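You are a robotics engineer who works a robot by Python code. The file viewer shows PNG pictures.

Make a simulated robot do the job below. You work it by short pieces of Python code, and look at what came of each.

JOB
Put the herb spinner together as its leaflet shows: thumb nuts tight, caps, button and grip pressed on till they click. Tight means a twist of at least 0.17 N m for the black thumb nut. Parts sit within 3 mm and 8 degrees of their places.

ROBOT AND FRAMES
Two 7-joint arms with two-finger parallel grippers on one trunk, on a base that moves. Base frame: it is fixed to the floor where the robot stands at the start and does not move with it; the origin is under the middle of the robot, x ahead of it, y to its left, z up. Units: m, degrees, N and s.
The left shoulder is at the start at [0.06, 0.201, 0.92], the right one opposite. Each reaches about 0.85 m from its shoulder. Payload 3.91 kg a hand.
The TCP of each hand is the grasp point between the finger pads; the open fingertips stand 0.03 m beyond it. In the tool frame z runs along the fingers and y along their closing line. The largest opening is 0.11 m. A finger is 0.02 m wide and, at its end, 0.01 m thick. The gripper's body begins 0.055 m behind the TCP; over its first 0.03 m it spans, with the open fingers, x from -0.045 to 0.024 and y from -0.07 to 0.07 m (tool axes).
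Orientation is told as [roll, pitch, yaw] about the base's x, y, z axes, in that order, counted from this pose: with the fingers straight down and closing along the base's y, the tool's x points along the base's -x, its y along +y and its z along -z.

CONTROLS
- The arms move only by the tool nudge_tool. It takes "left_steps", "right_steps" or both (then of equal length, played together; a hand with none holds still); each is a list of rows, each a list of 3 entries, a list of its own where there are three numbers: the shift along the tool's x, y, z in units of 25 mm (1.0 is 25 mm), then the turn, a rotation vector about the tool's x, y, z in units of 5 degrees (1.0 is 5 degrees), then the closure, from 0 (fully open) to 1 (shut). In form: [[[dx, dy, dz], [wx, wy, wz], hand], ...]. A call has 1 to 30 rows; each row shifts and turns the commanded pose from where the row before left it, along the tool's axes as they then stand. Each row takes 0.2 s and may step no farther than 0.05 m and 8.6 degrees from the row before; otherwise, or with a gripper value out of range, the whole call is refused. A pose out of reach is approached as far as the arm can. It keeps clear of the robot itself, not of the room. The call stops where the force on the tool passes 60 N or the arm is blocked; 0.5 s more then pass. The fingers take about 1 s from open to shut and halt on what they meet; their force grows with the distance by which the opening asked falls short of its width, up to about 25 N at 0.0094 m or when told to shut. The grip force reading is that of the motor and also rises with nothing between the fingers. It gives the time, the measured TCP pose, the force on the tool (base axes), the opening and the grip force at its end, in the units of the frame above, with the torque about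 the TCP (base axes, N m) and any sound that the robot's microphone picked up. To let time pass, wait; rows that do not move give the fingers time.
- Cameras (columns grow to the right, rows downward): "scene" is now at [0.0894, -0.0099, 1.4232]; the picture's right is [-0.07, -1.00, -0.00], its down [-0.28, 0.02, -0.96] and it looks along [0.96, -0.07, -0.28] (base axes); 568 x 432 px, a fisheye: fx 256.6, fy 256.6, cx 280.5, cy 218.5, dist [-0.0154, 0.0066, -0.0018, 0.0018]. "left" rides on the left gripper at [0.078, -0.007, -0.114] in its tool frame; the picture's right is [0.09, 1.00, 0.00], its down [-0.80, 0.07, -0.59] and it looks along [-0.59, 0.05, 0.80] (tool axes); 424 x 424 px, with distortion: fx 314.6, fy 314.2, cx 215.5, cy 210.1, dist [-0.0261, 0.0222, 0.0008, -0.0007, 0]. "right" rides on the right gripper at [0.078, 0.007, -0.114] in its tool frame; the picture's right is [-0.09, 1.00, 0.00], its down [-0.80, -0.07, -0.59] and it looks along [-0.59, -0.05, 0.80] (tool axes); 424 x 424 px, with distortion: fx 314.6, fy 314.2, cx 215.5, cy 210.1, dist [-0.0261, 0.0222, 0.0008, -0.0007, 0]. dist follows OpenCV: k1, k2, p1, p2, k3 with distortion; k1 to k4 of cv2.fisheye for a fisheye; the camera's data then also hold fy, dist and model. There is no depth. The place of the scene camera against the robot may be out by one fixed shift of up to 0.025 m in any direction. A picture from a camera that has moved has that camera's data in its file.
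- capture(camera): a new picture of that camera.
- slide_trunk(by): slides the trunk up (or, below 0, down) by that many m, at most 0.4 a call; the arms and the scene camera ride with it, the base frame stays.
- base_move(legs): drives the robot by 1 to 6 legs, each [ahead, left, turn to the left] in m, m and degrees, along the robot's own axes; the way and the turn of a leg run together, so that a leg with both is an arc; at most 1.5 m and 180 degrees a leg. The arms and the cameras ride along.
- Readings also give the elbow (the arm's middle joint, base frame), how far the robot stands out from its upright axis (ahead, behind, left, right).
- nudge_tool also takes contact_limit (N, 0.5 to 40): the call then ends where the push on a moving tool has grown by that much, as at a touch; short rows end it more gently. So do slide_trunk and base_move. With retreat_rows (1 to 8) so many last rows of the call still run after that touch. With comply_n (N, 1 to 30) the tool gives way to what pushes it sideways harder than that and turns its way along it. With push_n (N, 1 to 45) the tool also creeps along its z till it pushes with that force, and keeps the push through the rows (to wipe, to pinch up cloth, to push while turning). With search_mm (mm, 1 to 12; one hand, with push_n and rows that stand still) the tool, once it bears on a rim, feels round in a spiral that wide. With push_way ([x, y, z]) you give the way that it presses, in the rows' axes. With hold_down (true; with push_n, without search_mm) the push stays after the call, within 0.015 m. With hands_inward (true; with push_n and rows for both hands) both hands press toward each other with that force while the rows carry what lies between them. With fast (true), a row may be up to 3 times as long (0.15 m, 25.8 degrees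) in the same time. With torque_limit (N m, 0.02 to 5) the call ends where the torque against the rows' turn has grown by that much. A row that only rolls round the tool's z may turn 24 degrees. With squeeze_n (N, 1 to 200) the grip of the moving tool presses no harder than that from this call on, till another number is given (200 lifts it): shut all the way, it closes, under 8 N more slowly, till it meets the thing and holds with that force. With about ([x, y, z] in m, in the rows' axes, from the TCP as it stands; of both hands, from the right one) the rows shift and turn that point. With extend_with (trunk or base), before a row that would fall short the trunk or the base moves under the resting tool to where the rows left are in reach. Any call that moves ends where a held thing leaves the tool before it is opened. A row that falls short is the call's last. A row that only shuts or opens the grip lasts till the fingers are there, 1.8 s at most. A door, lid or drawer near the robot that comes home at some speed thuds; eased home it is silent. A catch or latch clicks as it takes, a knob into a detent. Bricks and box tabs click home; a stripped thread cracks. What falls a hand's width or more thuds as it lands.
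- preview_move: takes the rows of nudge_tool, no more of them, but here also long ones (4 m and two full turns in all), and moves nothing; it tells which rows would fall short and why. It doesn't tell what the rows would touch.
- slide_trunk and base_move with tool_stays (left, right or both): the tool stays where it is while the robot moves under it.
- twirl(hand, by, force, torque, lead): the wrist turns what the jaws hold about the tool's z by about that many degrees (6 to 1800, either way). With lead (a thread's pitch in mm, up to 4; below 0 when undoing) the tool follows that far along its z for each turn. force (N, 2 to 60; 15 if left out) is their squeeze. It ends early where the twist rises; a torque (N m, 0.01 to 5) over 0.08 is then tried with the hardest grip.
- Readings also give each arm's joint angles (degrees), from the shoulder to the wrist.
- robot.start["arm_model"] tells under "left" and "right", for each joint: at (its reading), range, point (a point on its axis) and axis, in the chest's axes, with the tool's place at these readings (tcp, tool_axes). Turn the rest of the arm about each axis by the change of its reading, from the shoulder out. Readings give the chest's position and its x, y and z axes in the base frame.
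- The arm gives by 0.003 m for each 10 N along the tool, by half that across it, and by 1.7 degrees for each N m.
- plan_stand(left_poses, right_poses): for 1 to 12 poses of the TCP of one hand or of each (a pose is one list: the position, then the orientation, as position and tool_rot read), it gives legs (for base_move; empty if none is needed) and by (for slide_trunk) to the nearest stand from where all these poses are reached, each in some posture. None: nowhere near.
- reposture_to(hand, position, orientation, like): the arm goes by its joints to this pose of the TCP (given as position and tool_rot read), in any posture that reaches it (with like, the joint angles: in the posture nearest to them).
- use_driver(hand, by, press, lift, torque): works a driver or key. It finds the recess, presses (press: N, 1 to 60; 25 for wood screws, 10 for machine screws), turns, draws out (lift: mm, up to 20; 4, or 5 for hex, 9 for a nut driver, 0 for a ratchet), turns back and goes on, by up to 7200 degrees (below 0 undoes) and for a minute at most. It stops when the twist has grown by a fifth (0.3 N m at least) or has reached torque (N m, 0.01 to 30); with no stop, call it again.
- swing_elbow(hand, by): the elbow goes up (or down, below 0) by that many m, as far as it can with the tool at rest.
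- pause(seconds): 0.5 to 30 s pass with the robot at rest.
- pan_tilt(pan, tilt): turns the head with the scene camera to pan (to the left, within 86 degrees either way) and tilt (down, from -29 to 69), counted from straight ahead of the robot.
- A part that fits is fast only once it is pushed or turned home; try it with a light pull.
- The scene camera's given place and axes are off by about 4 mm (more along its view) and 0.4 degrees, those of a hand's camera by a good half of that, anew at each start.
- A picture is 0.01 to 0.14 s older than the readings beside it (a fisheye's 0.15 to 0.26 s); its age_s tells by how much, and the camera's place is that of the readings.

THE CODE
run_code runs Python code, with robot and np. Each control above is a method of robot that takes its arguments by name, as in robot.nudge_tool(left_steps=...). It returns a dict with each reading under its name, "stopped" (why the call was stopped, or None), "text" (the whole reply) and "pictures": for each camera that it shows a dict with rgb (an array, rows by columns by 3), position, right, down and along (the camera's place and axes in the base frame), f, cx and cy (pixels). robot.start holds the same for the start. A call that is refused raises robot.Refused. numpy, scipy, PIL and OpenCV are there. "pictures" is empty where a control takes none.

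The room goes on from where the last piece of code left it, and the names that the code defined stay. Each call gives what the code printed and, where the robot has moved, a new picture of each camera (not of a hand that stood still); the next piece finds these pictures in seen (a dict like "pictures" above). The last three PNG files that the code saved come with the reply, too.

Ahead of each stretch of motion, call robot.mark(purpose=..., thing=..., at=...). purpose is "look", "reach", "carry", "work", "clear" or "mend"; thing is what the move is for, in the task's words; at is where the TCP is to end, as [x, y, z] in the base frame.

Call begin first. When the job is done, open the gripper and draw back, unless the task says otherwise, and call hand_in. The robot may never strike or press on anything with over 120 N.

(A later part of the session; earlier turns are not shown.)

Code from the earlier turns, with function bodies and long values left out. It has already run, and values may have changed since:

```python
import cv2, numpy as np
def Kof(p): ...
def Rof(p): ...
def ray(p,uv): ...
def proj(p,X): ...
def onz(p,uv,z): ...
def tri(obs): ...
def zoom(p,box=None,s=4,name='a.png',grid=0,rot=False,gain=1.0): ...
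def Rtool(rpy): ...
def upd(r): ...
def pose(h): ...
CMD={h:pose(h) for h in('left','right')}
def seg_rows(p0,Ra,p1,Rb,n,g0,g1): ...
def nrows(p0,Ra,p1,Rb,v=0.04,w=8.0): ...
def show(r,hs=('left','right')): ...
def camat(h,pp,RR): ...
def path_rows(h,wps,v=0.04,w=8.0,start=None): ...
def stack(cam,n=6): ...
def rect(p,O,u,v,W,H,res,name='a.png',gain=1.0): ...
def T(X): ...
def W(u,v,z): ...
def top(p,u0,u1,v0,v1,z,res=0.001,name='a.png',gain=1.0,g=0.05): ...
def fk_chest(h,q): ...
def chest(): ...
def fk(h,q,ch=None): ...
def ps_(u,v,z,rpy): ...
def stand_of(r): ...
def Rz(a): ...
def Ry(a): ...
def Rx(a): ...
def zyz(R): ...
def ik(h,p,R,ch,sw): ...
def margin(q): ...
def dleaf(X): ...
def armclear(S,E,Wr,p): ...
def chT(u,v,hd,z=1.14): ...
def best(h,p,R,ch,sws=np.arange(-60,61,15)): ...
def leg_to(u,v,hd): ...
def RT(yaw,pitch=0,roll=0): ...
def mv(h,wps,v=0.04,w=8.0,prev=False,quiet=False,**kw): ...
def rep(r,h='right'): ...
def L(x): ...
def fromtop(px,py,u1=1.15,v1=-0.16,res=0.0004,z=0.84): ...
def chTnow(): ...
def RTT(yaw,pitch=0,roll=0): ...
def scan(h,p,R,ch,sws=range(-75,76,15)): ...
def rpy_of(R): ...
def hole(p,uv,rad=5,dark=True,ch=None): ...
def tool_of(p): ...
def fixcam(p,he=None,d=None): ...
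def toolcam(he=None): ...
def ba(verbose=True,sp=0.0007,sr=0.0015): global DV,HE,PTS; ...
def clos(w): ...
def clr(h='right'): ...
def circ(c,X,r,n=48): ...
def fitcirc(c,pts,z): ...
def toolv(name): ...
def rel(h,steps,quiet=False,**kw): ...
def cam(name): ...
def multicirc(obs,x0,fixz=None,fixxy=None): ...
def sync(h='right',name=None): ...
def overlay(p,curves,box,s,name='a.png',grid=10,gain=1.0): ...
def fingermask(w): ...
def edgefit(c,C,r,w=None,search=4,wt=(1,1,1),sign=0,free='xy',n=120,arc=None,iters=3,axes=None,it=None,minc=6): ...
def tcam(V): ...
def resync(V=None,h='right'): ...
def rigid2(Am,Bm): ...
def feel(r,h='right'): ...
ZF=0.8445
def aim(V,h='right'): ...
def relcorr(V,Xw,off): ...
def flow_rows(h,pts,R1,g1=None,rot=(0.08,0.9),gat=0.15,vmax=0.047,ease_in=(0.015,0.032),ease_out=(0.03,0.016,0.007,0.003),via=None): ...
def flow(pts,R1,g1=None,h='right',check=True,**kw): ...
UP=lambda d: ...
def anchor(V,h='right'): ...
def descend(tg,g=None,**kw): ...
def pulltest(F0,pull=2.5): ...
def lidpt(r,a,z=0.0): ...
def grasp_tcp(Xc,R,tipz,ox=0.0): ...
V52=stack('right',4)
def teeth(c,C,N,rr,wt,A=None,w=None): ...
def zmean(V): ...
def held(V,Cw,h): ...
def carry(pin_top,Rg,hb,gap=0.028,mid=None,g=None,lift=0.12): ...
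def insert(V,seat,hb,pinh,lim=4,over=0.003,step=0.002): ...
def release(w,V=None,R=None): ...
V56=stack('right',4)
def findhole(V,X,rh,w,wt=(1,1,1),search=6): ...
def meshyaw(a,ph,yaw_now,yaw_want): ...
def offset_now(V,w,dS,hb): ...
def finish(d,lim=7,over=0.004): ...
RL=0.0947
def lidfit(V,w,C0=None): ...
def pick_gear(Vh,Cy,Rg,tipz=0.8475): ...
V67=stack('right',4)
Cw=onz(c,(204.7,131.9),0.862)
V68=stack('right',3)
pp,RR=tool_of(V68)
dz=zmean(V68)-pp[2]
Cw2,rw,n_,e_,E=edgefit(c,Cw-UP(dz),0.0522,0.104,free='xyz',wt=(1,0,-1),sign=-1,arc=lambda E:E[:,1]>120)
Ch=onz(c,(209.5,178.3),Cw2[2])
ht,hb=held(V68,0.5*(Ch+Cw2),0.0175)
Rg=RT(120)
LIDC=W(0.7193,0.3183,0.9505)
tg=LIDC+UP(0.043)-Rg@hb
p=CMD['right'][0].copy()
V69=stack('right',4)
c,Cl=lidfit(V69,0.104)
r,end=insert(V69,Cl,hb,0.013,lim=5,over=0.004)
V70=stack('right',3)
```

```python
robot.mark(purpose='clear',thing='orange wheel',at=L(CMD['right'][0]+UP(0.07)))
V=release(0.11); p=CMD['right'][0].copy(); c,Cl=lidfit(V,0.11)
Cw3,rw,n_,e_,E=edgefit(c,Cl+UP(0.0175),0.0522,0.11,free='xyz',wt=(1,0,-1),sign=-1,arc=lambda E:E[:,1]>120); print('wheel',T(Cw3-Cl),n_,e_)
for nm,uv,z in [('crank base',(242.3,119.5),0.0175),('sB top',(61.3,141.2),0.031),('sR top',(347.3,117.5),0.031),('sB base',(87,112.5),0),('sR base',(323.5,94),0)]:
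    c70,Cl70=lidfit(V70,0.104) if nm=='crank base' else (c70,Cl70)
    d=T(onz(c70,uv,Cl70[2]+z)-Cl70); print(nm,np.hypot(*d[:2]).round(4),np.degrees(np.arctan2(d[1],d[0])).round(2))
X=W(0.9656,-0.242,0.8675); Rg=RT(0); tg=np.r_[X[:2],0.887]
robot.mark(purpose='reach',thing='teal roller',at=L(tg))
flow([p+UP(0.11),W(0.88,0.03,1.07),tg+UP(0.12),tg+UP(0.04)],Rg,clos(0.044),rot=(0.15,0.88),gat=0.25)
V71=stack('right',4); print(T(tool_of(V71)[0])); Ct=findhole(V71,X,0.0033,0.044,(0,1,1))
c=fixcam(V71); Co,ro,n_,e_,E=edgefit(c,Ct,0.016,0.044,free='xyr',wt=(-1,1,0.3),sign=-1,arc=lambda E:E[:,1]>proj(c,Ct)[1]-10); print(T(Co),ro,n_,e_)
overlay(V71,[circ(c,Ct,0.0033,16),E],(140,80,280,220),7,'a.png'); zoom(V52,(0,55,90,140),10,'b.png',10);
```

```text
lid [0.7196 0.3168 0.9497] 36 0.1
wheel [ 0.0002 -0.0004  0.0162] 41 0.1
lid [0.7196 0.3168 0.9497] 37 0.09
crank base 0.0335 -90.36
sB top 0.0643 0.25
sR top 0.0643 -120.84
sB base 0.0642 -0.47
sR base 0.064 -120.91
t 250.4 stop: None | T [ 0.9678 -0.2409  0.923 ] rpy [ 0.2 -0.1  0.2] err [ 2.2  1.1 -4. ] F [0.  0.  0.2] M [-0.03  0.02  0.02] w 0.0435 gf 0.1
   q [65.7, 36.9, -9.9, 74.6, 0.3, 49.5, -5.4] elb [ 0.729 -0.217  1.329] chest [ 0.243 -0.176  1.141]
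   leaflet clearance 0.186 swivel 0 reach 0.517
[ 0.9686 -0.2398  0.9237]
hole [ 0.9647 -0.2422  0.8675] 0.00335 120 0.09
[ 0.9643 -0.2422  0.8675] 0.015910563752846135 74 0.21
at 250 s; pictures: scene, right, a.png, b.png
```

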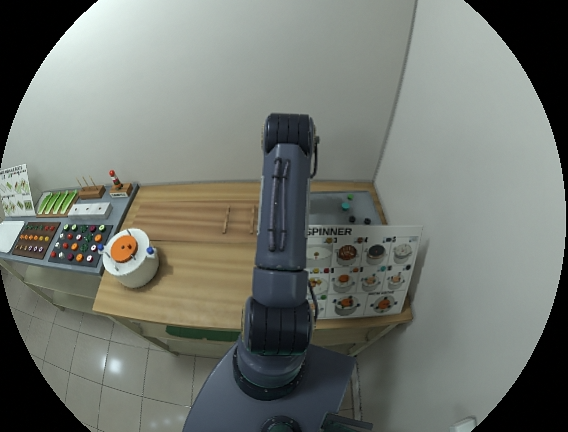

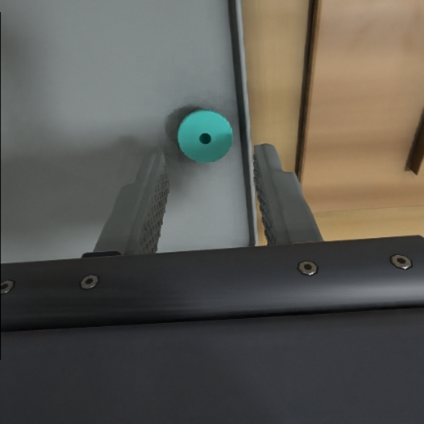

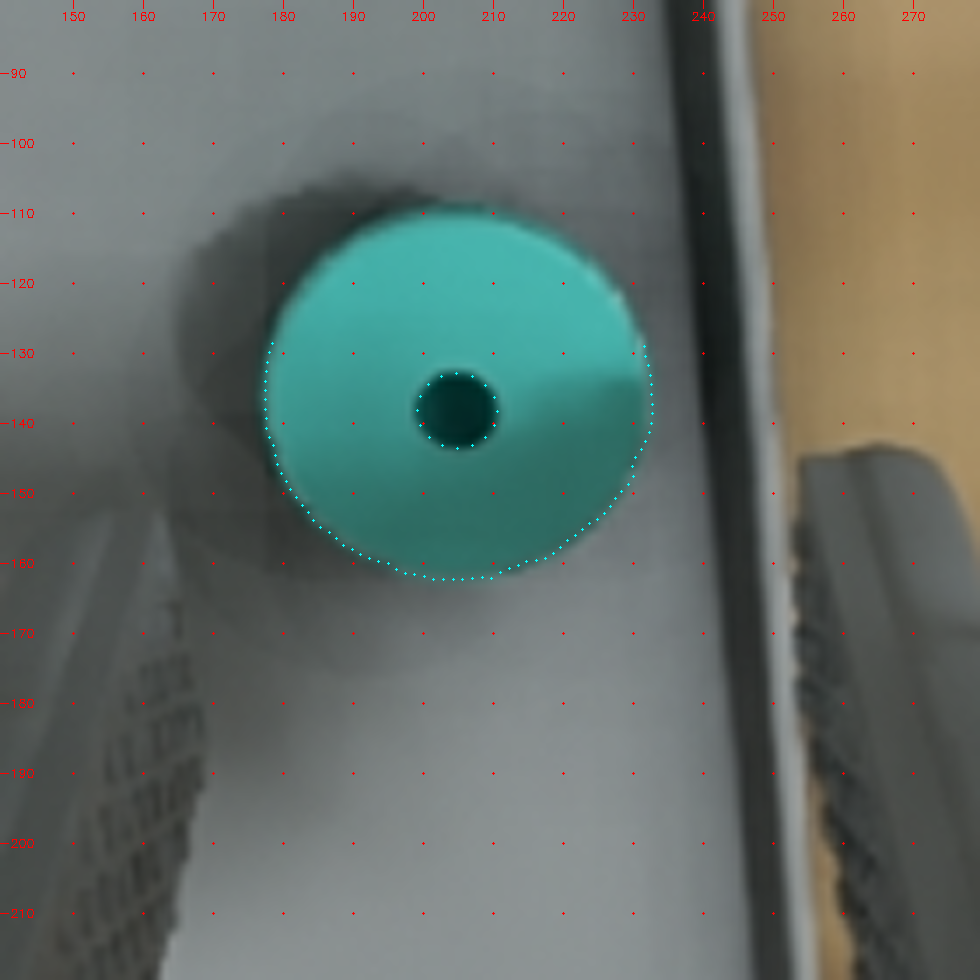

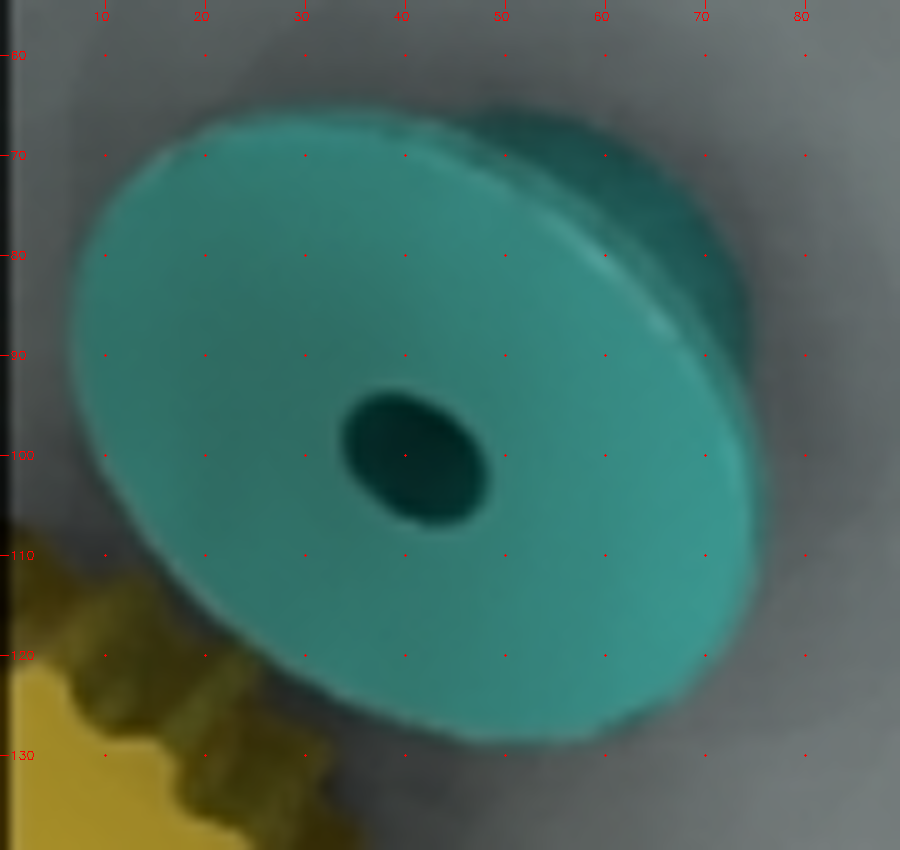

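```python
HR=0.0225; ZR=ZF+HR
def pick_roller(Vh,Ct,Rg,tipz=0.859):
    anchor(Vh); tg=grasp_tcp(np.r_[Ct[:2],0.865],Rg,tipz); r=descend(tg,1.0); clr()
    V=stack('right',3); pp,RR=tool_of(V); dz=zmean(V)-pp[2]; c=fixcam(V)
    C2=findhole(V,np.r_[Ct[:2],ZR-dz],0.0033,0.031,(0,1,1))
    Co,ro,n_,e_,E=edgefit(c,C2,0.016,0.031,free='xyz',wt=(-1,1,0.3),sign=-1,arc=lambda E:E[:,1]>proj(c,C2)[1]-10); print('flange',T(Co),n_,e_)
    ht,hb=held(V,C2,HR); print(ht,hb); return V,ht,hb
V72,ht,hb=pick_roller(V71,Ct,Rg); zoom(V72,(160,120,260,220),8,'b.png',10)
def studpt(a,r=0.0641): a=np.radians(a-0.4); return W(r*np.cos(a),r*np.sin(a),0)
Rg=RT(3); dS=studpt(0); LIDC=W(0.7196,0.3173,0.9502)
robot.mark(purpose='carry',thing='teal roller',at=L(LIDC+dS-Rg@hb))
tg=LIDC+dS+UP(0.031+0.03)-Rg@hb; p=CMD['right'][0].copy()
flow([p+UP(0.12),W(0.89,0.05,1.09),tg+UP(0.05),tg],Rg)
V73=stack('right',4); c,Cl=lidfit(V73,0.031); S=Cl+dS; print(proj(c,S),proj(c,S+UP(0.031)))
overlay(V73,[circ(c,S,0.003,16),circ(c,S+UP(0.031),0.003,16)],(160,80,260,200),8,'a.png')
```

```text
t 252.9 stop: None | T [ 0.9664 -0.2437  0.8893] rpy [0.2 0.  0.2] err [ 1.6 -1.5  0.3] F [-0.3 -0.2  0.7] M [-0.04 -0.02 -0.02] w 0.0302 gf 24.8
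   q [66.7, 40.7, -9.6, 74.5, 0.9, 45.8, -6.0] elb [ 0.74  -0.223  1.311] chest [ 0.243 -0.177  1.141]
   leaflet clearance 0.173 swivel 0 reach 0.518
hole [ 0.9651 -0.2419  0.8666] 0.00337 120 0.01
flange [ 0.9601 -0.2411  0.8736] 29 0.1
[0.0005 0.     0.0219] [ 0.0005 -0.      0.0444]
t 258.0 stop: None | T [0.7833 0.3138 1.0584] rpy [0.1 0.  3.2] err [-0.9 -3.1  2.8] F [-0.3  0.2  0. ] M [0. 0. 0.] w 0.0302 gf 25.0
   q [4.8, 58.7, -4.6, 35.1, -16.0, 83.7, 58.8] elb [0.635 0.039 1.297] chest [ 0.241 -0.175  1.14 ]
   leaflet clearance 0.227 swivel 16 reach 0.62
lid [0.7196 0.3185 0.9518] 45 0.07
[214.3576 114.172 ] [214.5979 131.1516]
at 258 s; pictures: scene, right, b.png, a.png
```

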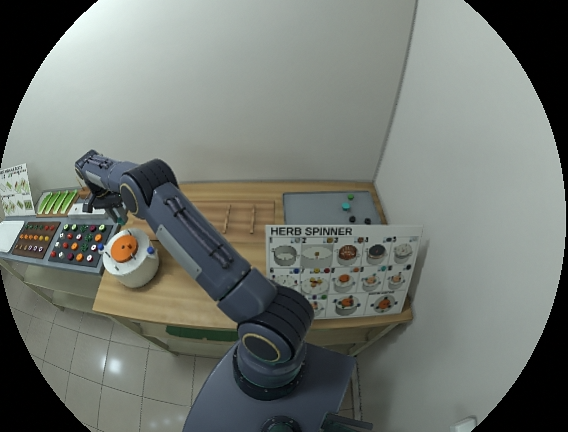

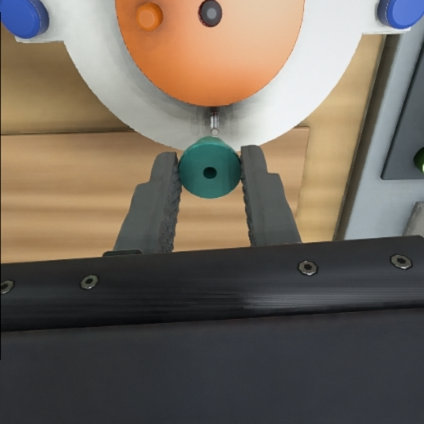

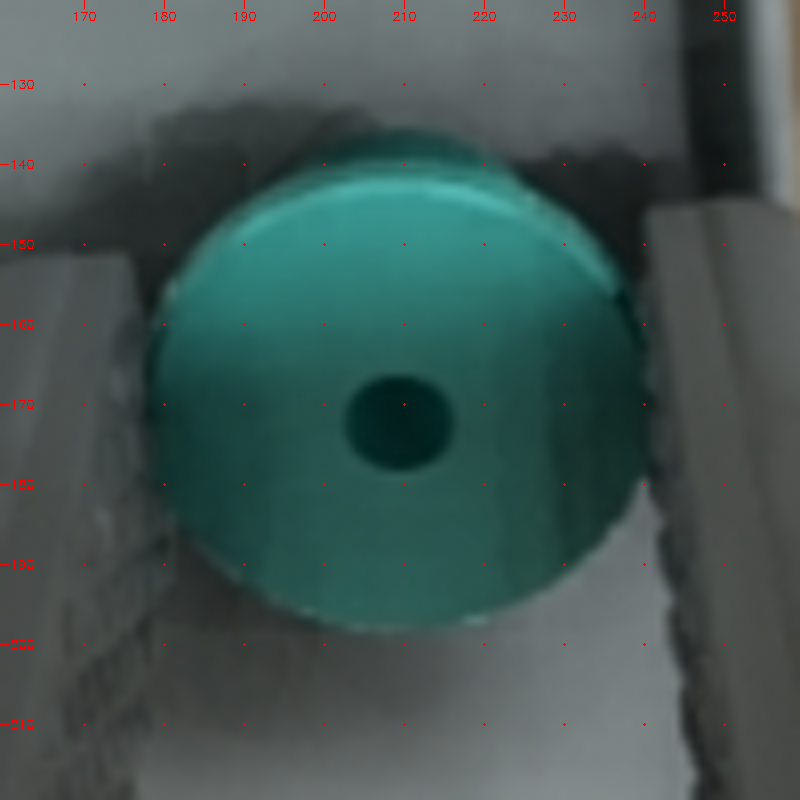

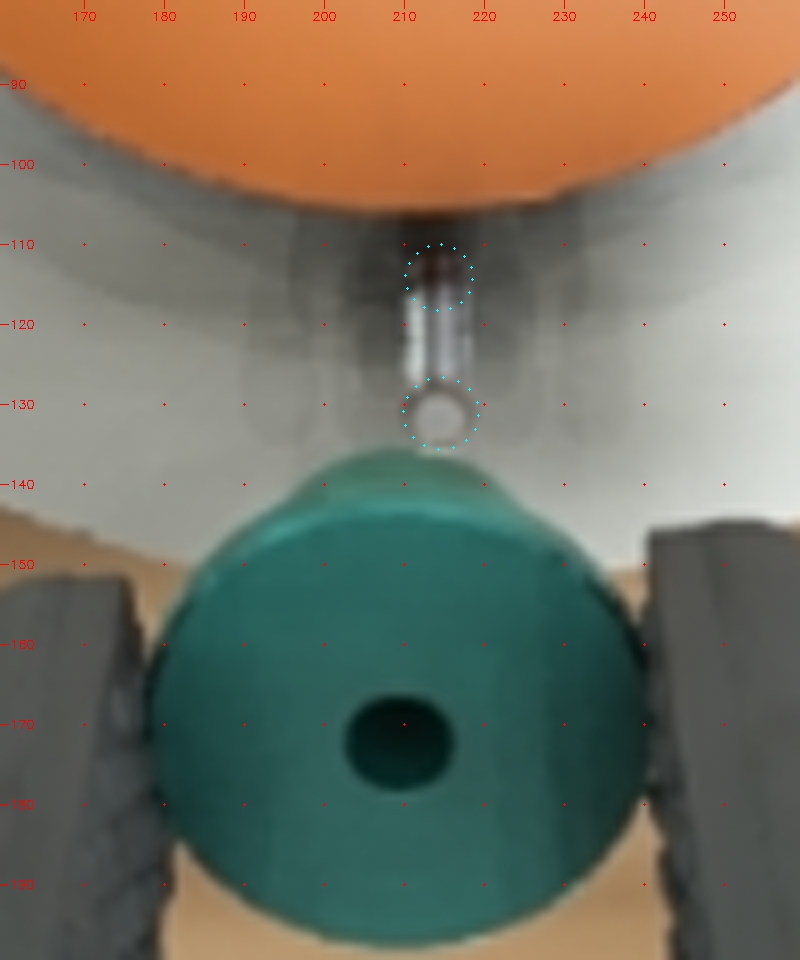

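```python
S=onz(c,(214.2,131.6),Cl[2]+0.031)-UP(0.031); dS=S-Cl; print(T(dS))
r,end=insert(V73,S,hb,0.031,lim=4,over=0.004,step=0.0025)
V74=stack('right',3); d=offset_now(V74,0.031,dS,hb); zoom(V74,(140,100,280,240),7,'a.png',10);
```

```text
[ 0.0644 -0.0007  0.    ]
corr [  0.9795   2.63   -62.213 ]
t 263.0 stop: stopped in row 16 (right hand): the force on the tool changed by as much as was asked; the commanded pose now lies on the row's line, as far along as the tool got | T [0.7815 0.3185 0.9933] rpy [0.1 0.  3.1] err [0. 0. 0.] F [-0.7 -0.6  0.9] M [ 0.   -0.04 -0.02] w 0.0302 gf 25.0
   q [6.4, 62.7, -5.0, 38.5, -15.8, 76.1, 59.3] elb [0.641 0.049 1.273] chest [ 0.241 -0.175  1.14 ]
   stopped in row 16 (right hand) : the force on the tool changed by as much as was asked; the commanded pose now lies on the row's line, as far along as the tool got
short of the seat by -0.1 mm (array([-0.65, -0.61,  0.9 ]), array([ 0.  , -0.04, -0.02]))
lid [0.7191 0.3201 0.9509] 39 0.1
seat - part (mm, table axes) [ 0.1359 -0.4201  1.1588]
at 263 s; pictures: scene, right, a.png
```

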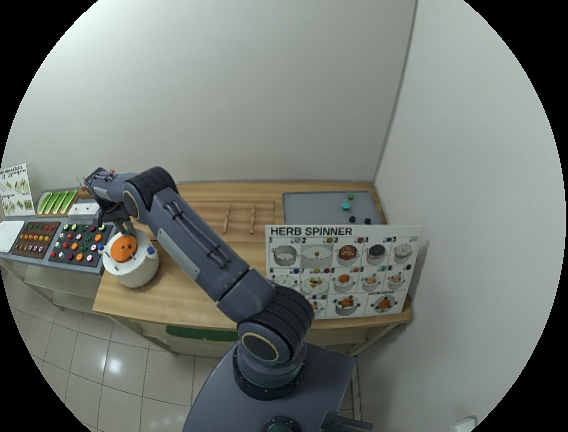

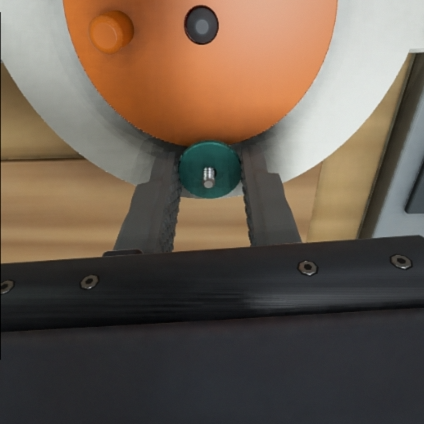

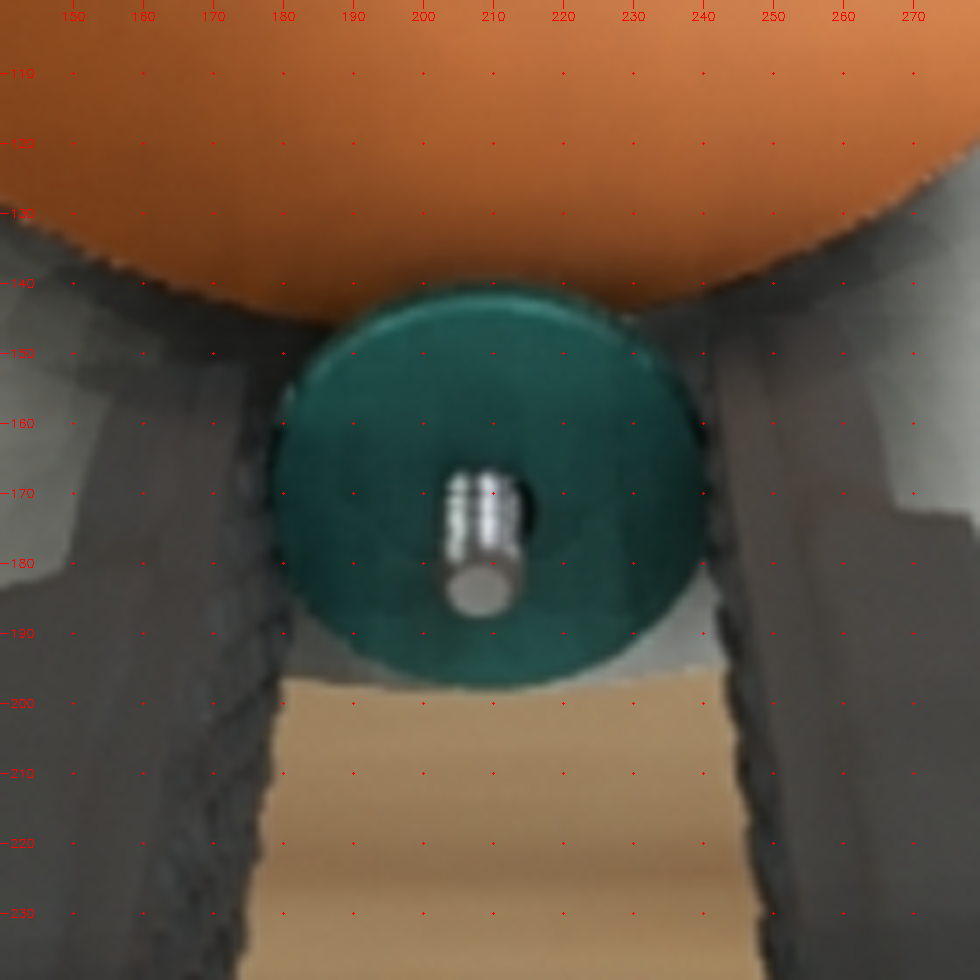

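```python
robot.mark(purpose='clear',thing='teal roller',at=L(CMD['right'][0]+UP(0.07)))
V=release(0.042); p=CMD['right'][0].copy()
X=onz(fixcam(V56),hole(V56,(107,83),9),ZR); print(T(X)); Rg=RT(55); tg=np.r_[X[:2],0.889]
robot.mark(purpose='reach',thing='teal roller',at=L(tg))
flow([p+UP(0.085),W(0.88,0.03,1.07),W(0.90,-0.28,1.02),tg+W(0.02,0,0.09),tg+UP(0.04)],Rg,rot=(0.12,0.7))
V75=stack('right',4); print(T(tool_of(V75)[0])); Ct=findhole(V75,X,0.0033,0.042,(0,1,1))
overlay(V75,[circ(fixcam(V75),Ct,0.0033,16)],(0,0,424,260),3,'a.png',20)
```

```text
[ 0.8285 -0.3379  0.867 ]
t 269.2 stop: None | T [ 0.8309 -0.3394  0.9267] rpy [ 0.1 -0.4 55.3] err [ 2.4 -1.6 -2.3] F [ 0.4  0.3 -0.7] M [-0.03  0.02  0.01] w 0.0422 gf 0.1
   q [83.3, 22.7, -6.3, 102.6, 4.0, 34.9, -79.2] elb [ 0.668 -0.27   1.389] chest [ 0.243 -0.176  1.141]
   leaflet clearance 0.117 swivel -2 reach 0.407
[ 0.8324 -0.3384  0.9274]
hole [ 0.8288 -0.337   0.867 ] 0.00334 120 0.0
at 269 s; pictures: scene, right, a.png
```

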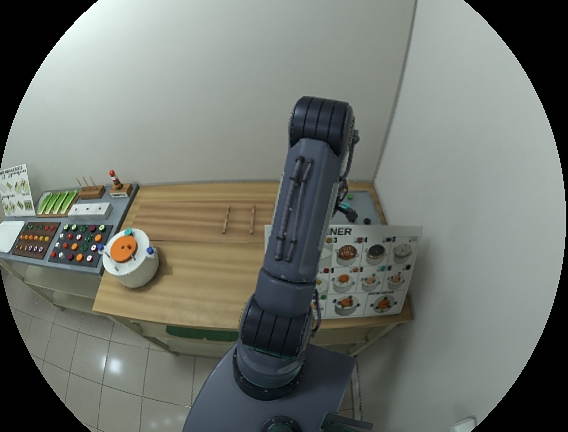

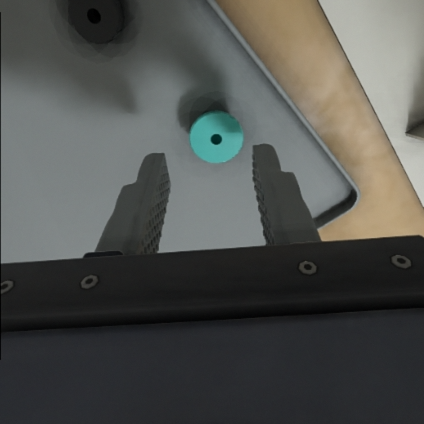

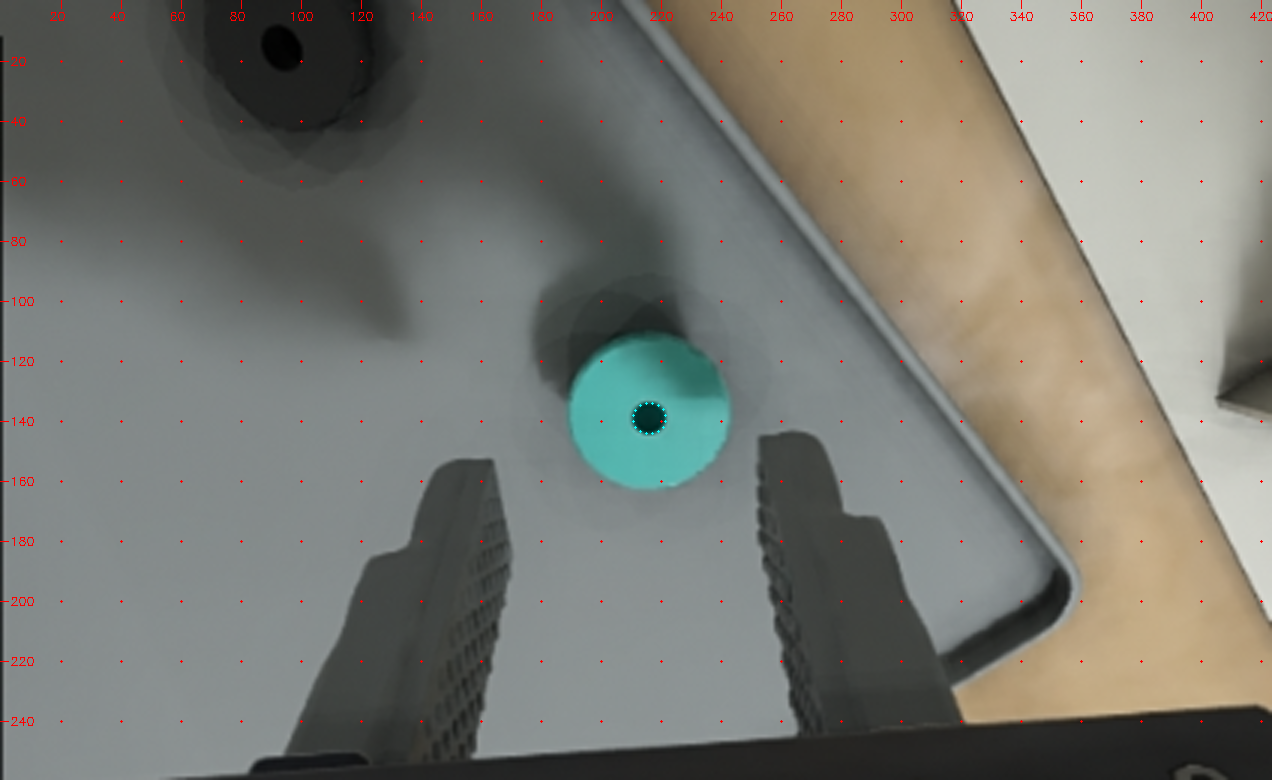

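```python
V76,ht,hb=pick_roller(V75,Ct,Rg)
Rg=RT(118); dS=studpt(120)
robot.mark(purpose='carry',thing='teal roller',at=L(LIDC+dS-Rg@hb))
tg=LIDC+dS+UP(0.031+0.03)-Rg@hb; p=CMD['right'][0].copy()
flow([p+UP(0.05),W(0.89,-0.29,1.0),W(0.87,0.0,1.09),tg+W(0.02,-0.06,0.04),tg+UP(0.018),tg],Rg,rot=(0.25,0.9))
V77=stack('right',4); c,Cl=lidfit(V77,0.031); S=Cl+dS; print(proj(c,S),proj(c,S+UP(0.031)))
overlay(V77,[circ(c,S,0.003,16),circ(c,S+UP(0.031),0.003,16)],(160,80,260,200),8,'a.png')
```

```text
t 271.6 stop: None | T [ 0.8286 -0.3369  0.8887] rpy [-0.1 -0.3 55.3] err [-0.2  0.1 -0.3] F [-0.1 -0.1  0.7] M [ 0.02 -0.    0.04] w 0.0308 gf 24.7
   q [84.0, 28.0, -5.5, 103.1, 4.9, 29.0, -80.0] elb [ 0.69  -0.277  1.367] chest [ 0.243 -0.176  1.141]
   leaflet clearance 0.099 swivel -2 reach 0.405
hole [ 0.8294 -0.3372  0.8671] 0.00336 120 0.02
flange [ 0.8308 -0.3353  0.8634] 42 0.1
[0.0009 0.     0.0218] [0.0011 0.     0.0443]
t 277.2 stop: None | T [0.6833 0.3727 1.0579] rpy [ -0.3  -0.1 118. ] err [-4.1 -1.3  2.4] F [-0.1  0.2  0.3] M [-0.04  0.01  0.  ] w 0.0308 gf 25.1
   q [-0.3, 64.3, 13.7, 32.1, -32.3, 86.9, -41.3] elb [0.611 0.066 1.281] chest [ 0.243 -0.174  1.14 ]
   leaflet clearance 0.234 swivel 33 reach 0.625
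lid [0.7204 0.3186 0.9512] 46 0.11
[205.7735 111.4079] [204.6338 128.3386]
at 277 s; pictures: scene, right, a.png
```

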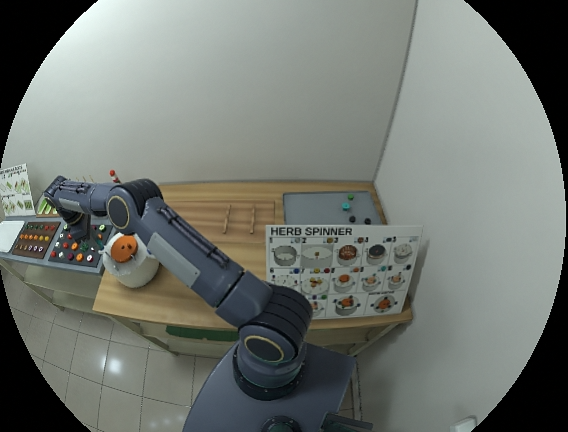

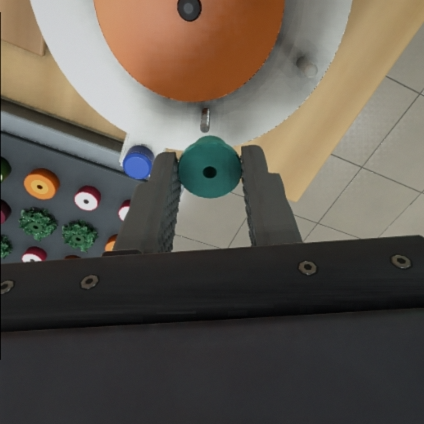

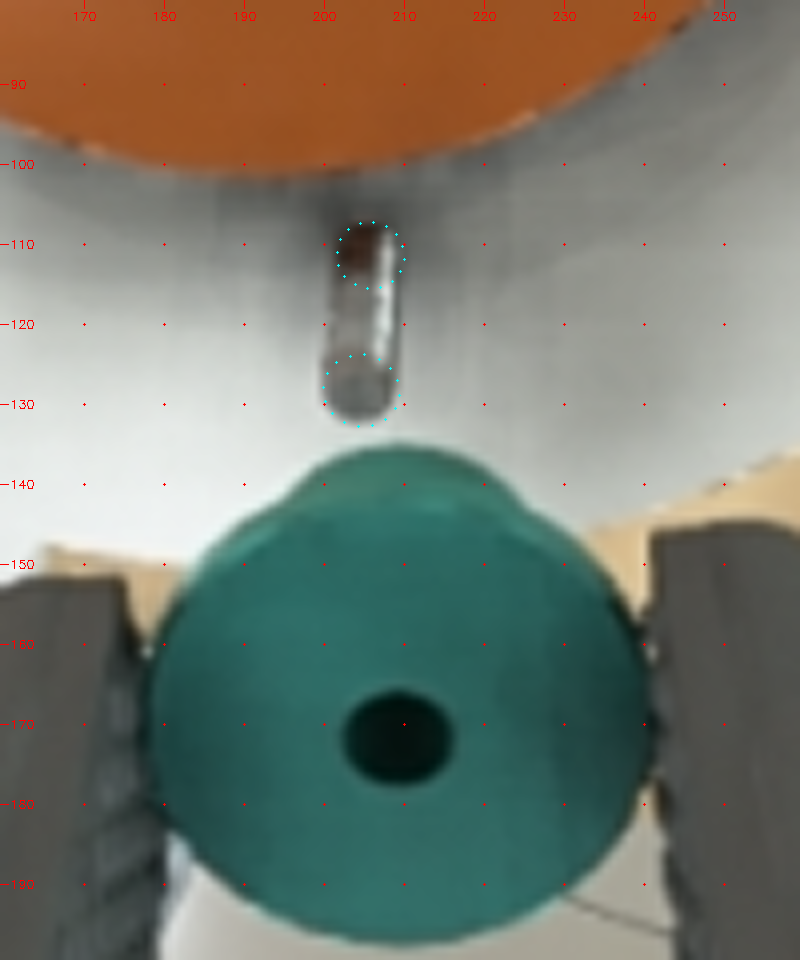

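```python
S=onz(c,(204.2,128.3),Cl[2]+0.031)-UP(0.031); dS=S-Cl; print(T(dS))
r,end=insert(V77,S,hb,0.031,lim=4,over=0.004,step=0.0025)
V78=stack('right',3); d=offset_now(V78,0.031,dS,hb); zoom(V78,(140,100,280,240),7,'a.png',10);
```

```text
[-0.0314  0.0558  0.    ]
corr [  3.7866   0.9429 -62.4089]
t 279.6 stop: stopped in row 5 (right hand): the force on the tool changed by as much as was asked; the commanded pose now lies on the row's line, as far along as the tool got | T [0.6874 0.3746 1.0242] rpy [ -0.2  -0.1 118. ] err [0. 0. 0.] F [ 0.1 -0.9  0.2] M [ 0.02 -0.02  0.02] w 0.0308 gf 25.3
   q [1.1, 66.3, 13.2, 33.6, -32.3, 83.1, -41.2] elb [0.616 0.068 1.266] chest [ 0.243 -0.174  1.14 ]
   stopped in row 5 (right hand) : the force on the tool changed by as much as was asked; the commanded pose now lies on the row's line, as far along as the tool got
short of the seat by 31.1 mm (array([ 0.07, -0.92,  0.2 ]), array([ 0.02, -0.02,  0.02]))
lid [0.719  0.3182 0.9499] 40 0.1
seat - part (mm, table axes) [ -0.4269  -0.5027 -29.5541]
at 280 s; pictures: scene, right, a.png
```

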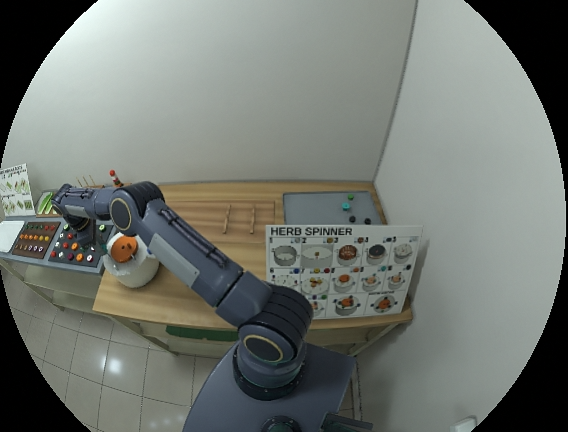

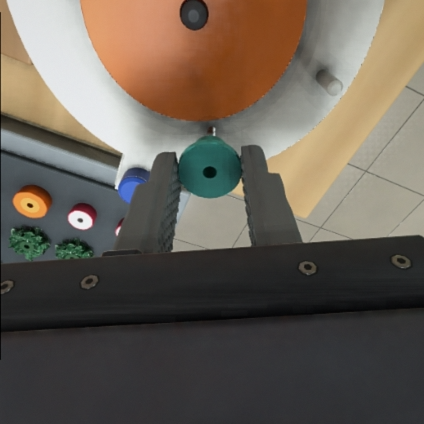

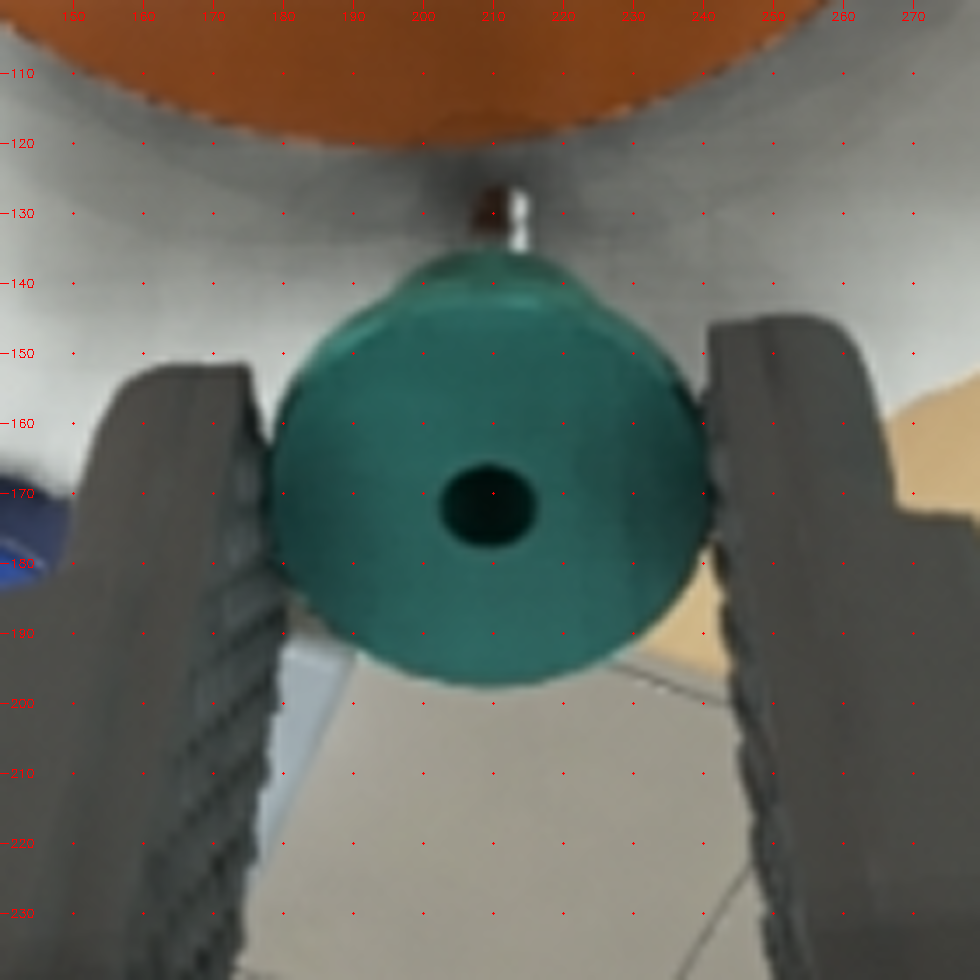

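```python
r=finish(d+W(-0.0002,0,0),lim=5)
V79=stack('right',3); d=offset_now(V79,0.031,dS,hb); zoom(V79,(140,100,280,240),7,'a.png',10);
```

```text
t 283.9 stop: stopped in row 18 (right hand): the force on the tool changed by as much as was asked; the commanded pose now lies on the row's line, as far along as the tool got | T [0.6879 0.3742 0.9943] rpy [ -0.2  -0.1 118. ] err [0. 0. 0.] F [-0.7  0.5  0.5] M [ 0.03 -0.03  0.02] w 0.0308 gf 24.7
   q [2.2, 67.8, 12.7, 36.0, -32.4, 79.1, -40.7] elb [0.62  0.072 1.257] chest [ 0.243 -0.174  1.14 ]
   stopped in row 18 (right hand) : the force on the tool changed by as much as was asked; the commanded pose now lies on the row's line, as far along as the tool got
(array([-0.68,  0.53,  0.5 ]), array([ 0.03, -0.03,  0.02]))
lid [0.72  0.318 0.95 ] 40 0.11
seat - part (mm, table axes) [-0.5728 -0.1807  1.4269]
at 284 s; pictures: scene, right, a.png
```

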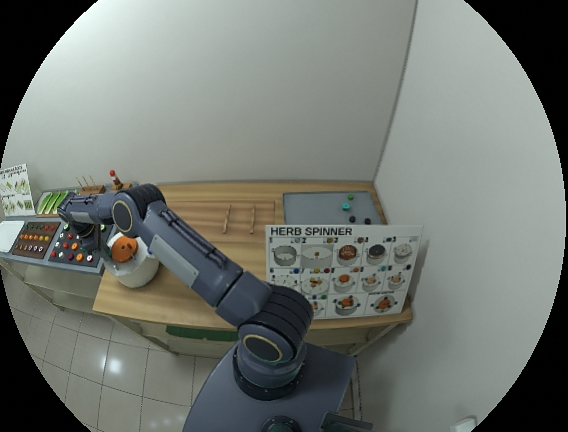

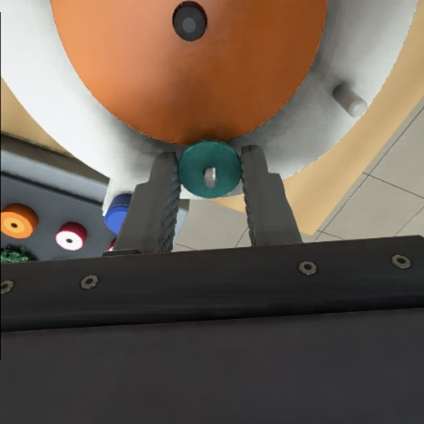

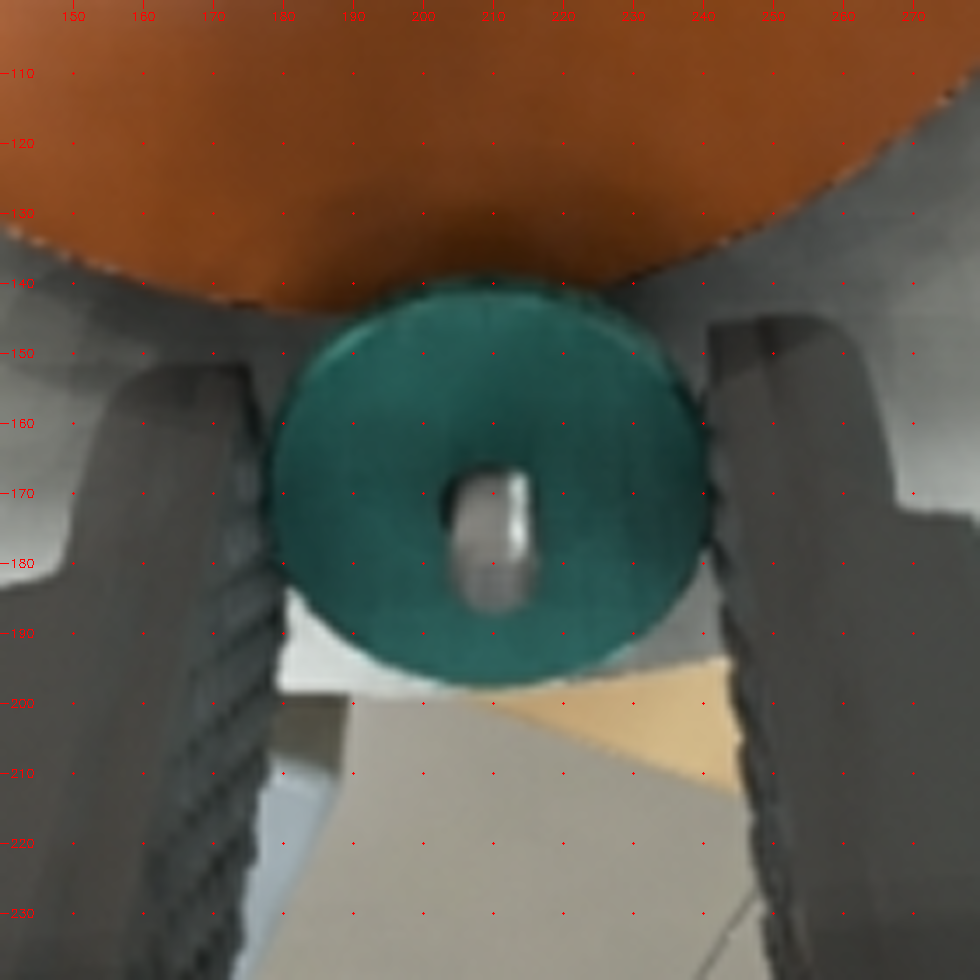

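```python
robot.mark(purpose='clear',thing='teal roller',at=L(CMD['right'][0]+UP(0.06)))
V=release(0.042); p=CMD['right'][0].copy()
X=W(0.992,-0.4602,ZR); Rg=RT(-15); tg=np.r_[X[:2],0.889]
robot.mark(purpose='reach',thing='teal roller',at=L(tg))
flow([p+UP(0.065),p+W(0.05,-0.1,0.085),W(0.89,-0.03,1.07),W(0.96,-0.36,1.03),tg+UP(0.10),tg+UP(0.04)],Rg,rot=(0.15,0.88))
V80=stack('right',4); print(T(tool_of(V80)[0])); Ct=findhole(V80,X,0.0033,0.042,(0,1,1))
overlay(V80,[circ(fixcam(V80),Ct,0.0033,16)],(0,0,424,260),3,'a.png',20)
```

```text
t 291.1 stop: None | T [ 0.9923 -0.4623  0.9249] rpy [  0.4  -0.2 -14.9] err [ 0.3 -2.1 -4.1] F [ 0.2 -0.1  0.4] M [0. 0. 0.] w 0.0416 gf 0.1
   q [88.0, 50.4, -16.2, 44.1, 16.4, 66.8, -17.5] elb [ 0.75  -0.306  1.256] chest [ 0.243 -0.176  1.141]
   leaflet clearance 0.135 swivel -15 reach 0.603
[ 0.9949 -0.4605  0.9253]
hole [ 0.9926 -0.4593  0.867 ] 0.00336 120 0.01
at 291 s; pictures: scene, right, a.png
```

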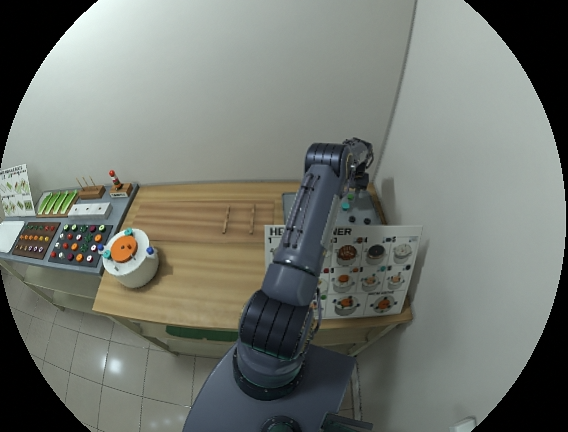

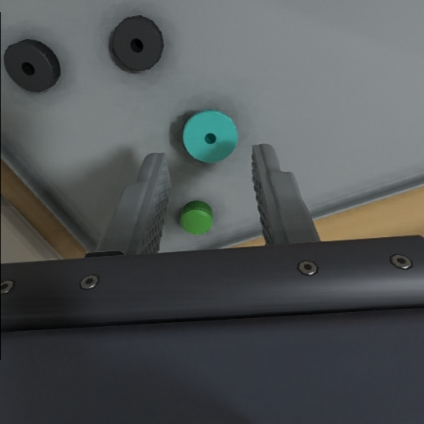

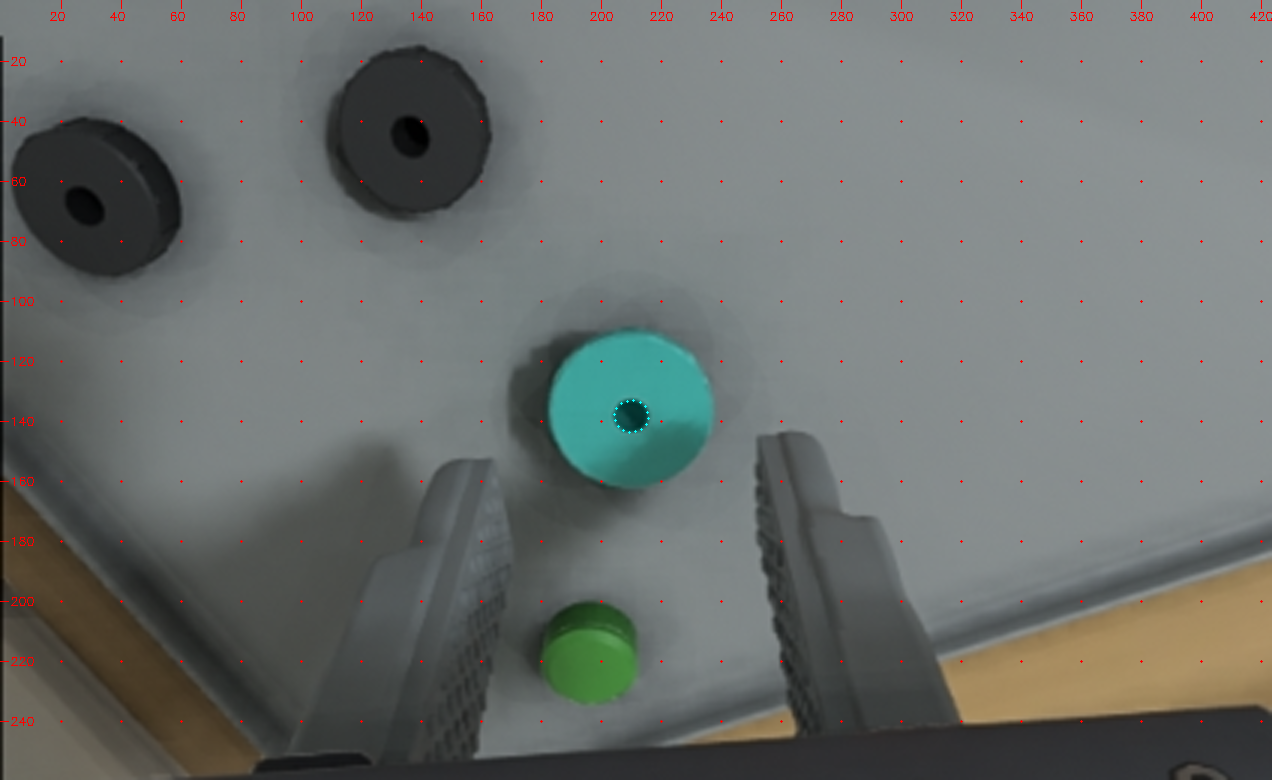

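```python
V81,ht,hb=pick_roller(V80,Ct,Rg)
Rg=RT(59); dS=studpt(240)
robot.mark(purpose='carry',thing='teal roller',at=L(LIDC+dS-Rg@hb))
tg=LIDC+dS+UP(0.031+0.03)-Rg@hb; p=CMD['right'][0].copy()
flow([p+UP(0.10),W(0.95,-0.33,1.04),W(0.85,0.0,1.09),tg+UP(0.045),tg],Rg,rot=(0.15,0.9))
V82=stack('right',4); c,Cl=lidfit(V82,0.031); S=Cl+dS; print(proj(c,S),proj(c,S+UP(0.031)))
overlay(V82,[circ(c,S,0.003,16),circ(c,S+UP(0.031),0.003,16)],(160,80,260,200),8,'a.png')
```

```text
t 293.6 stop: None | T [ 0.9914 -0.4578  0.8903] rpy [  0.3   0.  -14.8] err [-1.1  1.5  1.3] F [-1.3  0.  -0.1] M [0.   0.   0.03] w 0.0296 gf 25.6
   q [87.8, 53.5, -15.9, 44.6, 16.7, 63.3, -17.6] elb [ 0.753 -0.309  1.238] chest [ 0.243 -0.176  1.141]
   leaflet clearance 0.122 swivel -15 reach 0.602
hole [ 0.9933 -0.4584  0.867 ] 0.00335 120 0.09
flange [ 0.9883 -0.4559  0.8748] 29 0.13
[-0.0001  0.      0.0233] [-0.0001 -0.0001  0.0458]
t 299.3 stop: None | T [0.6848 0.2616 1.0602] rpy [-0.1 -0.2 59. ] err [-2.2 -0.4  3.2] F [ 0.2 -0.4  0.1] M [0.02 0.03 0.02] w 0.0296 gf 25.3
   q [3.9, 41.5, 7.3, 71.7, -26.9, 69.6, 20.4] elb [ 0.629 -0.03   1.374] chest [ 0.241 -0.175  1.14 ]
   leaflet clearance 0.24 swivel 26 reach 0.527
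lid [0.7201 0.318  0.9502] 65 0.12
[207.8777 113.3028] [207.2278 130.1913]
at 299 s; pictures: scene, right, a.png
```

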